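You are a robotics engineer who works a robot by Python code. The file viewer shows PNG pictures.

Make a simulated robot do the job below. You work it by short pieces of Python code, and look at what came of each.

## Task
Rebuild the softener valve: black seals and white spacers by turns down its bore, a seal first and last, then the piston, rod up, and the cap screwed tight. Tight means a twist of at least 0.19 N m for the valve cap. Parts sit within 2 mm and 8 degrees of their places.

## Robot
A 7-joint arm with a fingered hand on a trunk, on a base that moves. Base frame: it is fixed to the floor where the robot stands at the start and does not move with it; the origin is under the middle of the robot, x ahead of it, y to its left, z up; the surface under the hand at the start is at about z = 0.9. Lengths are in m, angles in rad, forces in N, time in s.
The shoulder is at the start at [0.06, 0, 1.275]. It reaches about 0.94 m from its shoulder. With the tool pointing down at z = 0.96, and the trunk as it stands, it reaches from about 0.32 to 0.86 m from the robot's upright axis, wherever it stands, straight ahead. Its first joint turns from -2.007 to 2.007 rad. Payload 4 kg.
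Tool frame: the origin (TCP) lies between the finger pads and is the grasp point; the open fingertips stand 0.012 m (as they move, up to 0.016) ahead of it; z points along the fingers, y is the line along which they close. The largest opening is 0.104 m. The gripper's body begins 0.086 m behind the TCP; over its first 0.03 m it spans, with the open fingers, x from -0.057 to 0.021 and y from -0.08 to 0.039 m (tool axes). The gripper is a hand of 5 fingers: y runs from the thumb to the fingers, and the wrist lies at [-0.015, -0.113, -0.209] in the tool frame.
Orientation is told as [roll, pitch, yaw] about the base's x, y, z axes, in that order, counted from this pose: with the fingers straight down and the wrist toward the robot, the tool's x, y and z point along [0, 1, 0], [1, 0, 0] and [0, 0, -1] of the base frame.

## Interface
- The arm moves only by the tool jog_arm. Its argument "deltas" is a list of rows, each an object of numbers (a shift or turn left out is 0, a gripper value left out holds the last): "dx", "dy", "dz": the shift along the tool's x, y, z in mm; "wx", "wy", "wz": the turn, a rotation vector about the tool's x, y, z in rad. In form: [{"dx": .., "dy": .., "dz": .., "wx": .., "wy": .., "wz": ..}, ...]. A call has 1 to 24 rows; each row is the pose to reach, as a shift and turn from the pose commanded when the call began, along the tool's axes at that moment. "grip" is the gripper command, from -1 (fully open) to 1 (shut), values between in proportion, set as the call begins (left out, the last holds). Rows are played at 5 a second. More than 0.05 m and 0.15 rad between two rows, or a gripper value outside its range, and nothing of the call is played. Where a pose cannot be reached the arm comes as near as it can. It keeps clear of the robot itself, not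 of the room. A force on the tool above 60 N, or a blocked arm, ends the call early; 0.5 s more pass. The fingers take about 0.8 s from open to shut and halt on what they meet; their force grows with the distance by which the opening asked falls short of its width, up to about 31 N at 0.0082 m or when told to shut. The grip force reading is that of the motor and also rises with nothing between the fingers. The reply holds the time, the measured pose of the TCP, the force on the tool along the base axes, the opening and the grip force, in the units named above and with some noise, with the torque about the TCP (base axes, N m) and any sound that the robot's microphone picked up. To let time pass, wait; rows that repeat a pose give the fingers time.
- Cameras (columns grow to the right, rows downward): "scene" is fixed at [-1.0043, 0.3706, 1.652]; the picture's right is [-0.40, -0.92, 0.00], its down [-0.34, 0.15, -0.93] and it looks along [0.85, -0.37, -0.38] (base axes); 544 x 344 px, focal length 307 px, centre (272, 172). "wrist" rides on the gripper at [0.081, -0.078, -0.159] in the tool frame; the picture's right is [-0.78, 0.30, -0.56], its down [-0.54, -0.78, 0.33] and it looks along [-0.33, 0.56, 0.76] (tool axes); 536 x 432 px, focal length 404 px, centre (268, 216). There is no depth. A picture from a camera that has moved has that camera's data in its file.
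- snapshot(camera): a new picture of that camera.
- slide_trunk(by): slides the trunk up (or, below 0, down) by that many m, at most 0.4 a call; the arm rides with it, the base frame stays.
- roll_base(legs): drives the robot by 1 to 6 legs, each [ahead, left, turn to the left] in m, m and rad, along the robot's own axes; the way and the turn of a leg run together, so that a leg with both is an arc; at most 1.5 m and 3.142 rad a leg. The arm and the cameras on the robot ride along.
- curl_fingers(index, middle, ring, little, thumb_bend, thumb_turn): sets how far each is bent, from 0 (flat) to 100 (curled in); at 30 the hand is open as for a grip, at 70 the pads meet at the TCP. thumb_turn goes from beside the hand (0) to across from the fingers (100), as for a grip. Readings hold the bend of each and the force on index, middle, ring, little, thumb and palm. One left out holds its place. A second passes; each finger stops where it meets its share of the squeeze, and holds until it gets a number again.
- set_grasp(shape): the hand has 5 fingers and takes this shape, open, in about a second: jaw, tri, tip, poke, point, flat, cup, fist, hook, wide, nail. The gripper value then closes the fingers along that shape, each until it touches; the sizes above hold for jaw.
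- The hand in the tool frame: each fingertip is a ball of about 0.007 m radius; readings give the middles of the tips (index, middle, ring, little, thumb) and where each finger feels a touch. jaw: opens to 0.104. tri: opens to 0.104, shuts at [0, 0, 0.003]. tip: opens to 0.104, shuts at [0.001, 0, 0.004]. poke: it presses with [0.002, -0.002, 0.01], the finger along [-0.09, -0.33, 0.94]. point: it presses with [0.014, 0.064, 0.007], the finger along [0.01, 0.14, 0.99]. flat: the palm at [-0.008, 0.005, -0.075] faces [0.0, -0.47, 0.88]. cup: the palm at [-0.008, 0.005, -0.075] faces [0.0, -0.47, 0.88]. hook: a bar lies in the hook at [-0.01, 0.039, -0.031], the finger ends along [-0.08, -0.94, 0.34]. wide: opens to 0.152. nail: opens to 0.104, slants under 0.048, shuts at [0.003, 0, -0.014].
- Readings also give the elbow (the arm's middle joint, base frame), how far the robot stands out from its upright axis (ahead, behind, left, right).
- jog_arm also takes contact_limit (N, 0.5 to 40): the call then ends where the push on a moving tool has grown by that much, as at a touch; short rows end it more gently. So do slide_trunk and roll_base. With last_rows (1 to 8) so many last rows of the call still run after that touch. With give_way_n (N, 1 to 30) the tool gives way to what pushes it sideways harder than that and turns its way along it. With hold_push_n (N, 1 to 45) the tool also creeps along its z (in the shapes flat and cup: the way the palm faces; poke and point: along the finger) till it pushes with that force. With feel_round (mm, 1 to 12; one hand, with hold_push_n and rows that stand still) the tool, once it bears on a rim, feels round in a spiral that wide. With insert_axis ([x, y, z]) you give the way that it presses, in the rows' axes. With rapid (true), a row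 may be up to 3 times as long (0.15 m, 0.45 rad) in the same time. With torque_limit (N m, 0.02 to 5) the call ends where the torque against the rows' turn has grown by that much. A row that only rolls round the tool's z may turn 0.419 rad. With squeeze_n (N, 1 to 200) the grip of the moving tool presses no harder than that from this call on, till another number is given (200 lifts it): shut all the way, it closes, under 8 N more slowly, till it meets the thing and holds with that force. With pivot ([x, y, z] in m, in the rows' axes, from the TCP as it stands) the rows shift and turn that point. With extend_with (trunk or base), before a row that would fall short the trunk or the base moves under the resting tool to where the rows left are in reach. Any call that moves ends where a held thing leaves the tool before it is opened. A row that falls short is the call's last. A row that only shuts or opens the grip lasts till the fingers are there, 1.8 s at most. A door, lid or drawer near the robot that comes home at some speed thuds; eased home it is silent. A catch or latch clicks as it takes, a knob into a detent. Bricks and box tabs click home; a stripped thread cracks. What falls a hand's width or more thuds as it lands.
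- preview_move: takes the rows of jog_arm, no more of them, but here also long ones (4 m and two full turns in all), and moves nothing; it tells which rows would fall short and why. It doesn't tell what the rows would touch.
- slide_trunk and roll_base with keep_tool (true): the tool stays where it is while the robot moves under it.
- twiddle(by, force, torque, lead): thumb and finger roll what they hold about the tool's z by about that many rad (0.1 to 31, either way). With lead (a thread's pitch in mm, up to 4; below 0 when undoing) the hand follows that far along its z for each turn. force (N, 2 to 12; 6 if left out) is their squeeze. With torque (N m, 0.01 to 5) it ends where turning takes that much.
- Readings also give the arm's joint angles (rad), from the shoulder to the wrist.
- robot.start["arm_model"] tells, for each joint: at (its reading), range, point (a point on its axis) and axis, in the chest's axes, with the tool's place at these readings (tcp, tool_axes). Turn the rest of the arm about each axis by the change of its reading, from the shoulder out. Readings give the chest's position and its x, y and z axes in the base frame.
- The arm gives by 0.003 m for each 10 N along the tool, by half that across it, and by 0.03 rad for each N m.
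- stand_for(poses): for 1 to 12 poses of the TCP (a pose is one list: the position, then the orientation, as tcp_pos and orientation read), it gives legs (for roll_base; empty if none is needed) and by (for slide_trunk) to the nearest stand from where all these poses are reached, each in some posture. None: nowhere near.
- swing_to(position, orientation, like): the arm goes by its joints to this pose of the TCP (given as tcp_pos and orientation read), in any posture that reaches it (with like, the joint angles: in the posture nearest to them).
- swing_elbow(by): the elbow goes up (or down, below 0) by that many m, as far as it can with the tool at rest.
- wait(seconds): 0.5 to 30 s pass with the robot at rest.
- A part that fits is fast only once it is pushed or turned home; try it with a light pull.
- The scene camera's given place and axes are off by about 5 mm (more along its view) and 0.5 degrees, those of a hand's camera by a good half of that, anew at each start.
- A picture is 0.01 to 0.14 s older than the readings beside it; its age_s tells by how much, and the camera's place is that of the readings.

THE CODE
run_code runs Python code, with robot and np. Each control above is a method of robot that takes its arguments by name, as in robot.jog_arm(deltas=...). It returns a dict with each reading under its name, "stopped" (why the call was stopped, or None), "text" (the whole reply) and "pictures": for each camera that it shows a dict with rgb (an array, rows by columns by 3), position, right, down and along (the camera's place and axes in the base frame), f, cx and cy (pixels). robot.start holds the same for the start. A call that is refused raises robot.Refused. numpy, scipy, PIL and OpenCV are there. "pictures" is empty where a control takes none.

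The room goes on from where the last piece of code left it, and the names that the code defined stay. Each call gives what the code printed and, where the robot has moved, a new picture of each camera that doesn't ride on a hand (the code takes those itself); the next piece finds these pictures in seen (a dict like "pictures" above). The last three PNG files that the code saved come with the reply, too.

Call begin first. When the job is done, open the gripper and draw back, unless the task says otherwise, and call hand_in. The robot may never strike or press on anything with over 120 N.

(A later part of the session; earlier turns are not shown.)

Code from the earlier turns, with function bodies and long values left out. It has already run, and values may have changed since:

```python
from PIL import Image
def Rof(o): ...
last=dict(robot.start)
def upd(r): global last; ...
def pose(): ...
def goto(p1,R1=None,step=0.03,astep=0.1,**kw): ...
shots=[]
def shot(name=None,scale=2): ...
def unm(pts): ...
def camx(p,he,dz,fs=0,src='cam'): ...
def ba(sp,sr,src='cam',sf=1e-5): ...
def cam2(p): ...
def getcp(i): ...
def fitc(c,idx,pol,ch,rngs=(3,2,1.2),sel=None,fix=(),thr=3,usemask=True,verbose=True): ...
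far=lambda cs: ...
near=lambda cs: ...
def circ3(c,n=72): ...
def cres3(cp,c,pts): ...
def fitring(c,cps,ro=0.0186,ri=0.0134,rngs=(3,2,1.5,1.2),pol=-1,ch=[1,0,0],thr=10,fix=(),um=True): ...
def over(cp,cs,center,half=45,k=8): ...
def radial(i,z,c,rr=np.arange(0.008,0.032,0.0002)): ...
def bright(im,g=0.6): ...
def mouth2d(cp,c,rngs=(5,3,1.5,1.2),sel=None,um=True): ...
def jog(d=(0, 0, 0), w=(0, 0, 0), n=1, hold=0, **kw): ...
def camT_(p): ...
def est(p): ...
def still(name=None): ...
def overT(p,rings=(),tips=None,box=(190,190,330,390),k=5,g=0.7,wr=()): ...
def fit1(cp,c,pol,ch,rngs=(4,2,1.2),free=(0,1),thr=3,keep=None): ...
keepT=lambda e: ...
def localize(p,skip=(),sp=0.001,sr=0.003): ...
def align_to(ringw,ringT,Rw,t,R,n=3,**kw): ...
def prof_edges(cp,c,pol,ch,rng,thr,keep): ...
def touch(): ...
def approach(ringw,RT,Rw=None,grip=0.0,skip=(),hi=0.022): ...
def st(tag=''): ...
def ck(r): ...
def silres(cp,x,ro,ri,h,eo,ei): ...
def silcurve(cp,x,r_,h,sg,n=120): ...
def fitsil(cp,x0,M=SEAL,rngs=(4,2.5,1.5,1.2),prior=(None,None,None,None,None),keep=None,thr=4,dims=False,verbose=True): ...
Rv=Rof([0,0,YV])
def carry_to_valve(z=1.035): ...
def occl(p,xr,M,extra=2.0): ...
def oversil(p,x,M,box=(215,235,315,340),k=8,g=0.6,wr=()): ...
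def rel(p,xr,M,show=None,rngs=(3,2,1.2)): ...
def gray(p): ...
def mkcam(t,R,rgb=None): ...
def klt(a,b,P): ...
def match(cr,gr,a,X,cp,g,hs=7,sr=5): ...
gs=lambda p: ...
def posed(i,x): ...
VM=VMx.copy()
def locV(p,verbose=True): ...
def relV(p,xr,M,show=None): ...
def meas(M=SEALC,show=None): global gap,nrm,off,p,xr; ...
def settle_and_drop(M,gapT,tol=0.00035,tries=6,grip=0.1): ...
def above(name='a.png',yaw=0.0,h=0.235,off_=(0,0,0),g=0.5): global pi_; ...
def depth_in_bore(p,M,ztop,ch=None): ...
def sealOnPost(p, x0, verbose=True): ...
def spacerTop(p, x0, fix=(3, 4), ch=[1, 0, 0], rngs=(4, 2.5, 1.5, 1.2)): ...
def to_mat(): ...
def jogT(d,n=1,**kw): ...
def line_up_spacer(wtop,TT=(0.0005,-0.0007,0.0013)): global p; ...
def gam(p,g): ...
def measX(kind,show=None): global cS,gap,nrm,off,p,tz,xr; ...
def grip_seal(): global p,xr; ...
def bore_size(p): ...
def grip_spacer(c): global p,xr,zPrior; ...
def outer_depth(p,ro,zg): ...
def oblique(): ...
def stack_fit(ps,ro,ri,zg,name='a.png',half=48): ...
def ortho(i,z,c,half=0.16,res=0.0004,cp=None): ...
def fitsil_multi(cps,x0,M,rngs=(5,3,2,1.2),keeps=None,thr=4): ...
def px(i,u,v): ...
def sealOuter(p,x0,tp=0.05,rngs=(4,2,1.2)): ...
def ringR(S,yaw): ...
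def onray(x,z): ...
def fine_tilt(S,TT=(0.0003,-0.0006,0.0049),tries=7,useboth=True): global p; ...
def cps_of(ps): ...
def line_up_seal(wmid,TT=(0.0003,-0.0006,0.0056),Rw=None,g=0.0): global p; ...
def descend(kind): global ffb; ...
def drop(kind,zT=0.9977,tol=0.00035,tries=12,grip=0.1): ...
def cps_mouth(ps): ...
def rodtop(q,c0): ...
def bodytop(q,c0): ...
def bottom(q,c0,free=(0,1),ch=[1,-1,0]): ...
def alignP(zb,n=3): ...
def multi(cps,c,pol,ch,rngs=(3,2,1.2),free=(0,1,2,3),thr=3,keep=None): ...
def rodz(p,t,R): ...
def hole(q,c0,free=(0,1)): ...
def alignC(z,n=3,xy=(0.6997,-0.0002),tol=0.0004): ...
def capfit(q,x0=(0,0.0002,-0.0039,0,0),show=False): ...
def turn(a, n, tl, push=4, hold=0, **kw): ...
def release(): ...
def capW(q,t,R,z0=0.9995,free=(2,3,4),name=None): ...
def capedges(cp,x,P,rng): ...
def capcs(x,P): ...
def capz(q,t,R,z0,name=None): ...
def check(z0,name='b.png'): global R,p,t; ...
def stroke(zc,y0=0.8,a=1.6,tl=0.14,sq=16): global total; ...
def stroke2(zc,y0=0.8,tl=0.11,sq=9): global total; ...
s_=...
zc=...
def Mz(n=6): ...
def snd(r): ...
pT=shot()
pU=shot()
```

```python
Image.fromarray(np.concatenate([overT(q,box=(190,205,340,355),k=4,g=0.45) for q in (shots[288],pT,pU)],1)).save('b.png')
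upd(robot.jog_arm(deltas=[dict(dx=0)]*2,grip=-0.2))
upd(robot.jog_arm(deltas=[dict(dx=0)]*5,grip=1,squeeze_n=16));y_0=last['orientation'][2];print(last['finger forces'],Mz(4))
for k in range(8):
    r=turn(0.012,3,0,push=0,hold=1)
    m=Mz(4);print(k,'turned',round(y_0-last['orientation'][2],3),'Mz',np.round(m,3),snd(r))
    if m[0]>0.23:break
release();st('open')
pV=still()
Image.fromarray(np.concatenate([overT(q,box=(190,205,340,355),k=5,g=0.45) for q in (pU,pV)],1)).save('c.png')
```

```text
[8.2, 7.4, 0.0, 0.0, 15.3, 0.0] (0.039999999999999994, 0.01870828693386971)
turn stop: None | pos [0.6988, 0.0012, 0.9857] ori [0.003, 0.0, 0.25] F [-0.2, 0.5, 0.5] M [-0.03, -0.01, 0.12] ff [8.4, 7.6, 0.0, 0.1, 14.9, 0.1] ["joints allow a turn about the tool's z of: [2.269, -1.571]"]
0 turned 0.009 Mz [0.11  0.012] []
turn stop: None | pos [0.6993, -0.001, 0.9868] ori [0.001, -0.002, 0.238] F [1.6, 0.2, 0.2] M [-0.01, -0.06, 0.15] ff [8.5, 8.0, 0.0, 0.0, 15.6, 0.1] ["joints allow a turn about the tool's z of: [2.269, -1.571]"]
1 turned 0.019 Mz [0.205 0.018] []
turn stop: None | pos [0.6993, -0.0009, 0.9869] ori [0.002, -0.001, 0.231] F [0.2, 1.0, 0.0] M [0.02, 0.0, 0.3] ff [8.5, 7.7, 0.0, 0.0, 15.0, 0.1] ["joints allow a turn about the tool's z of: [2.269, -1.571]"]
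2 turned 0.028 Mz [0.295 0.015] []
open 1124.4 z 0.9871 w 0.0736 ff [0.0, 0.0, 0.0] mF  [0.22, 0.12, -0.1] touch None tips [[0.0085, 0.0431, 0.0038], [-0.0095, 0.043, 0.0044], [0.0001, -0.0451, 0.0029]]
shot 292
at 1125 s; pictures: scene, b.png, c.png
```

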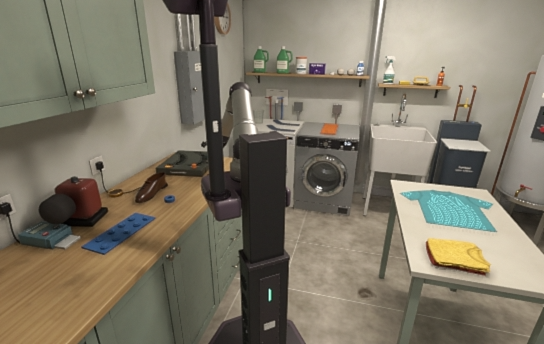

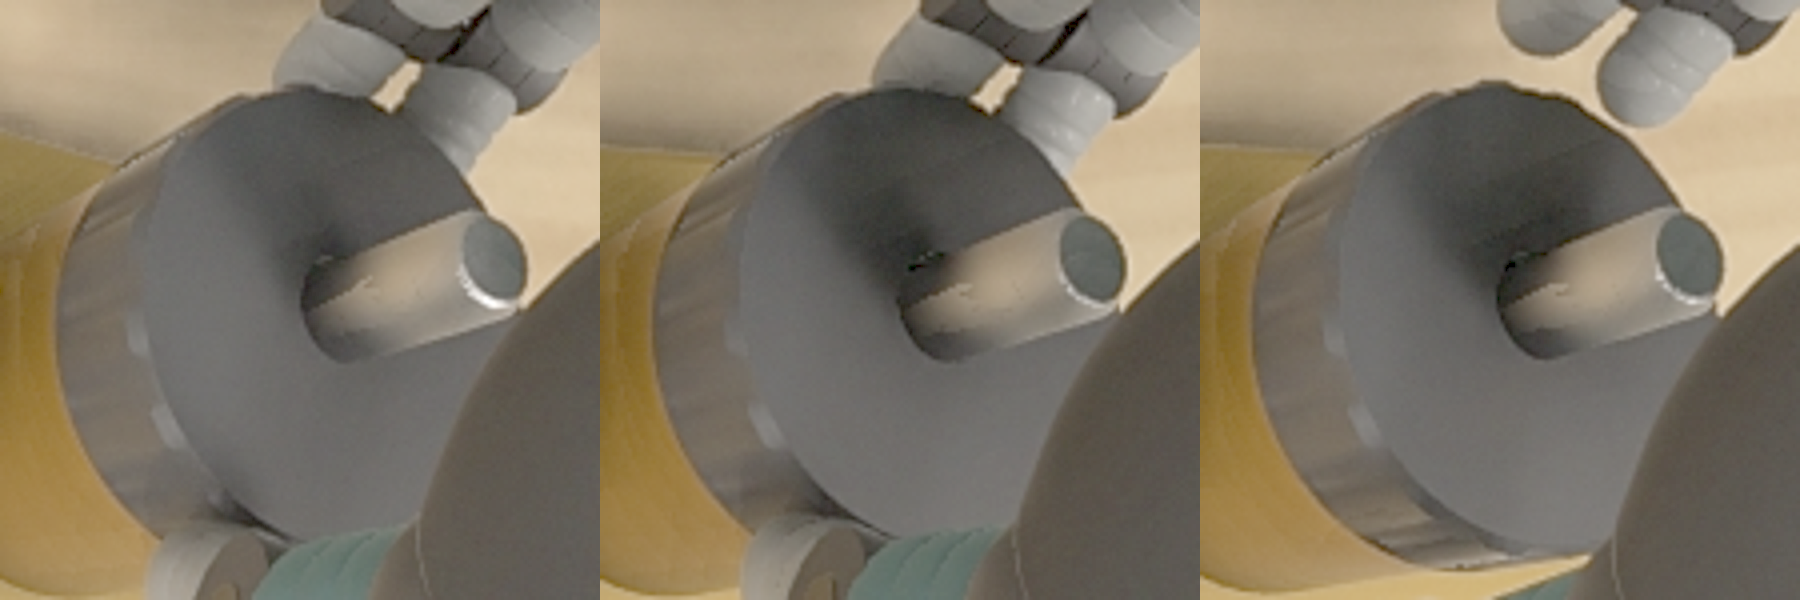

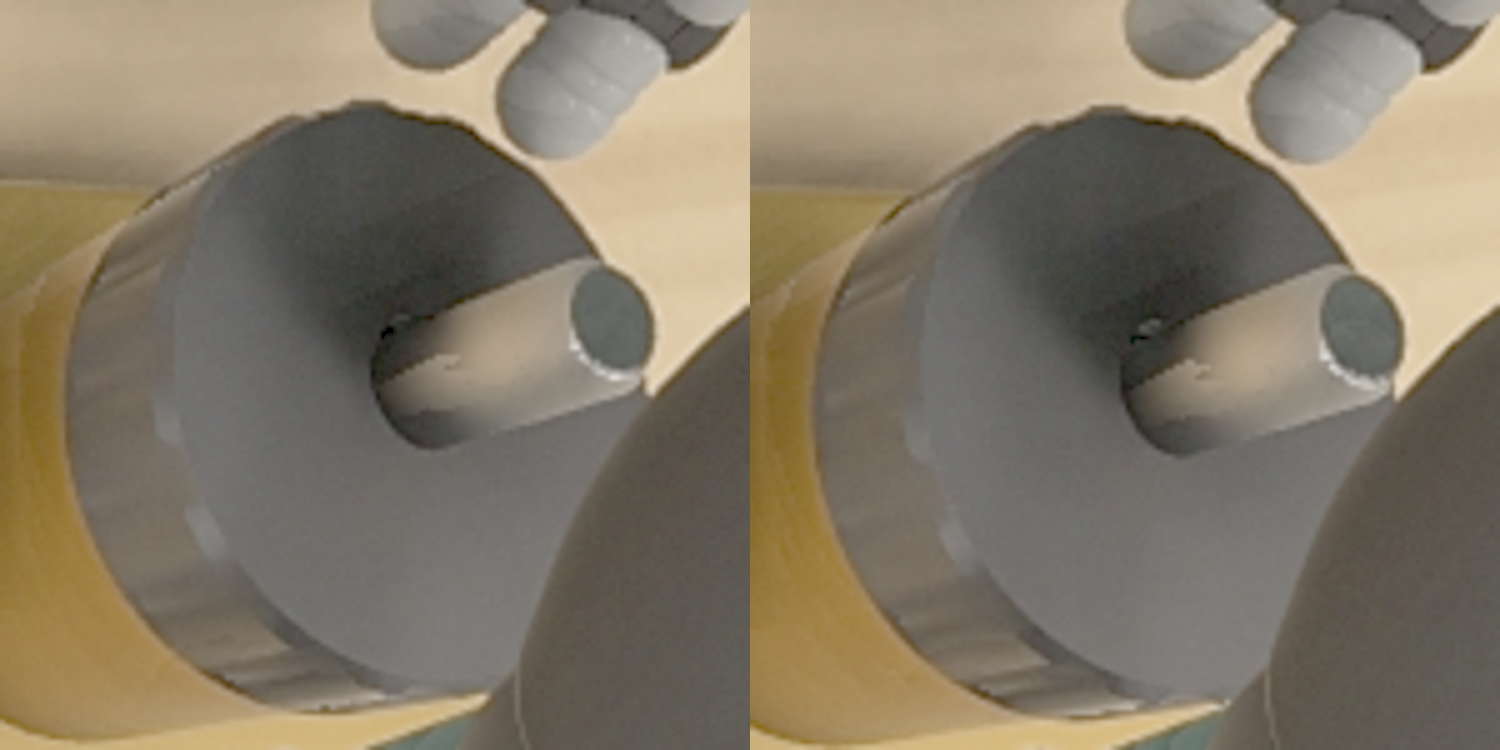

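```python
ck(jog([0,0,0.065],n=8,contact_limit=5))
ck(goto([0.70,0,1.055],Rv))
upd(robot.jog_arm(deltas=[dict(dx=0)]*3,grip=-1))
p=still('a.png');t,R=locV(p);print(t,pose()[0])
cp=mkcam(t,R,p['rgb'])
Image.fromarray(bright(over(cp,[[VM[0],VM[1],0.9902,0.0272],[VM[0],VM[1],0.9715,0.0288],[VM[0],VM[1],1.019,0.0055]],[VM[0],VM[1],0.985],half=85,k=5),0.55)).save('b.png')
ck(goto([0.60,0.0,1.14],Rv))
ck(goto([0.48,0.12,1.18],Rof([0,0,0.5])))
q=still('c.png')
```

```text
shot 293
locV n 63 dx [ 0.7 -0.7 -0.  -2.1  0.3  0.8] med 0.09
[0.7003 0.0002 1.0568] [0.7    0.0011 1.0561]
shot 294
at 1140 s; pictures: scene, a.png, b.png, c.png
```

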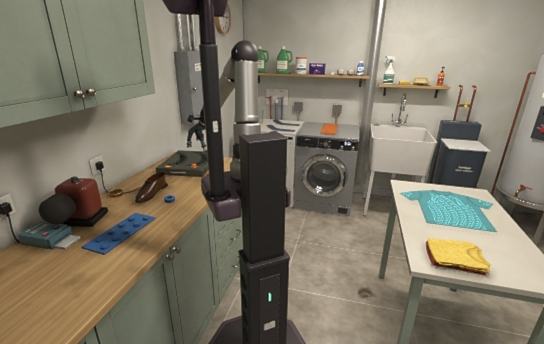

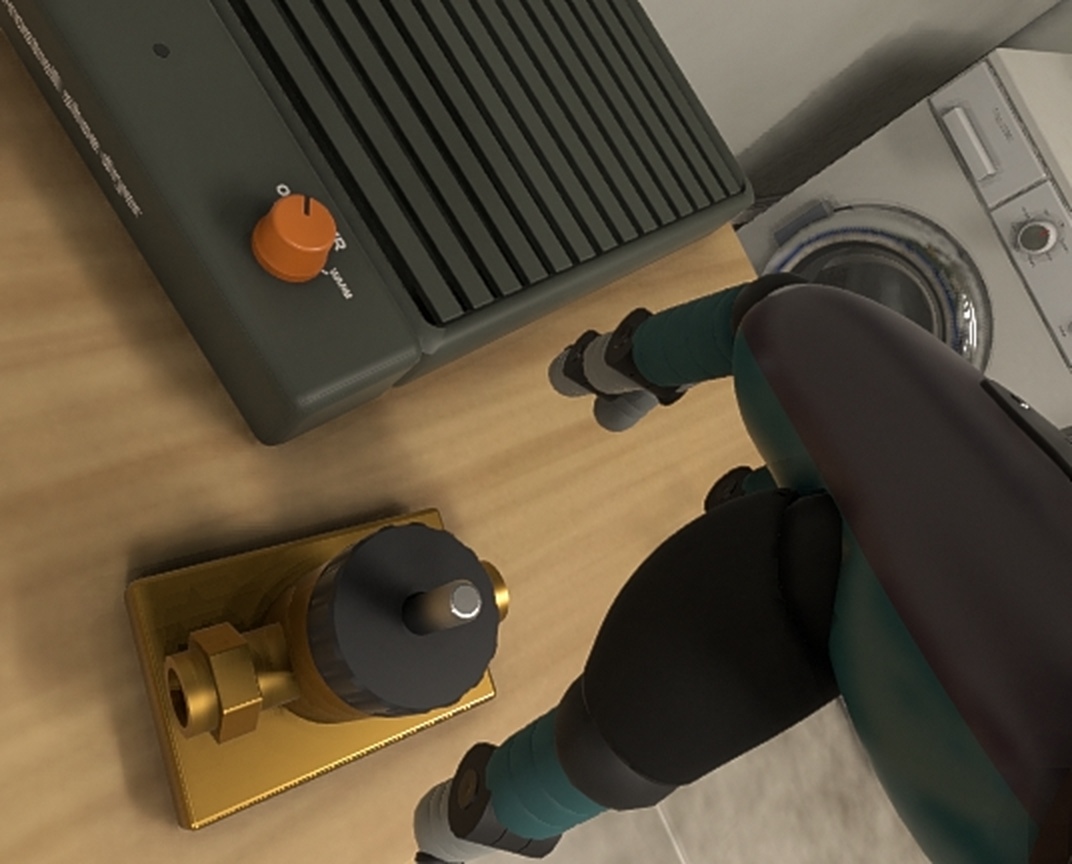

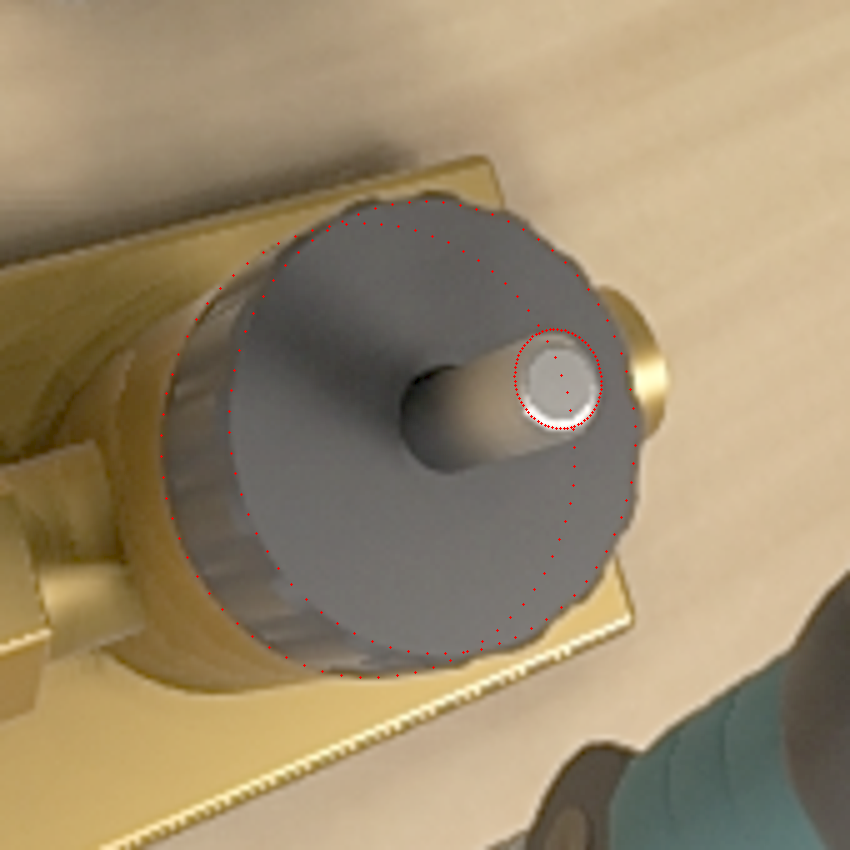

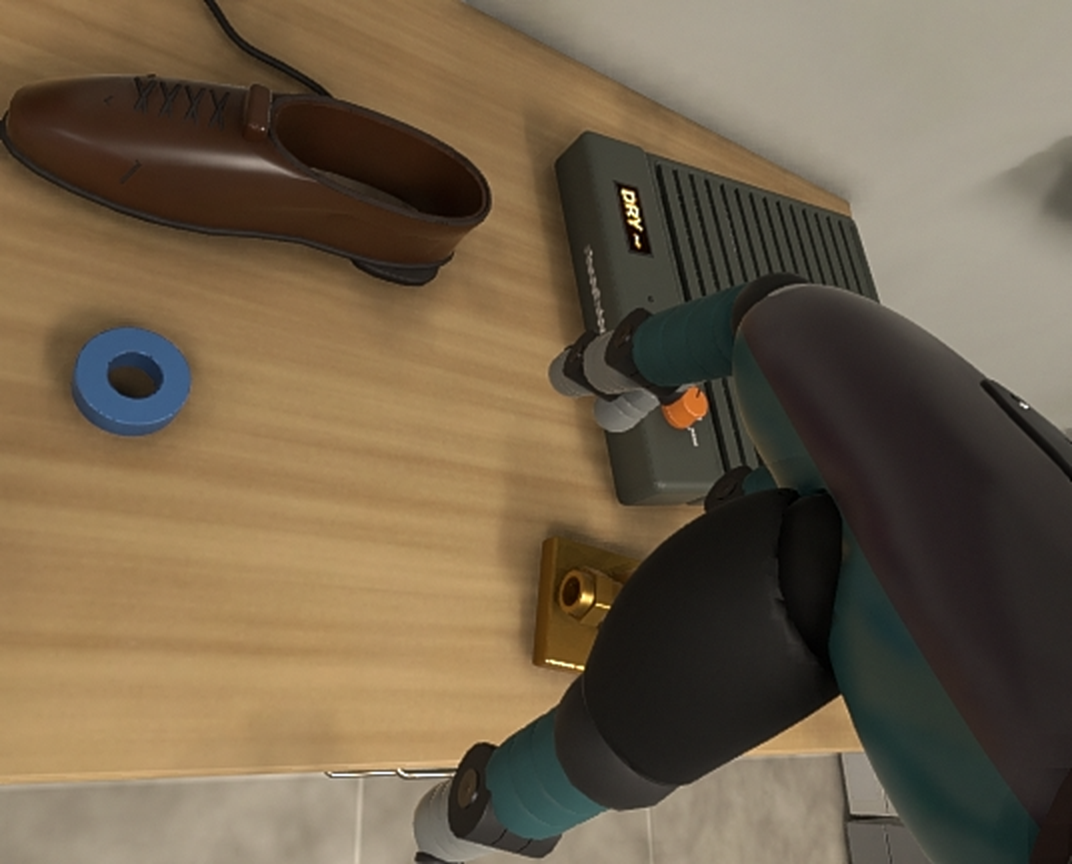

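Request:
hand_in()

```text
Handed in.
```

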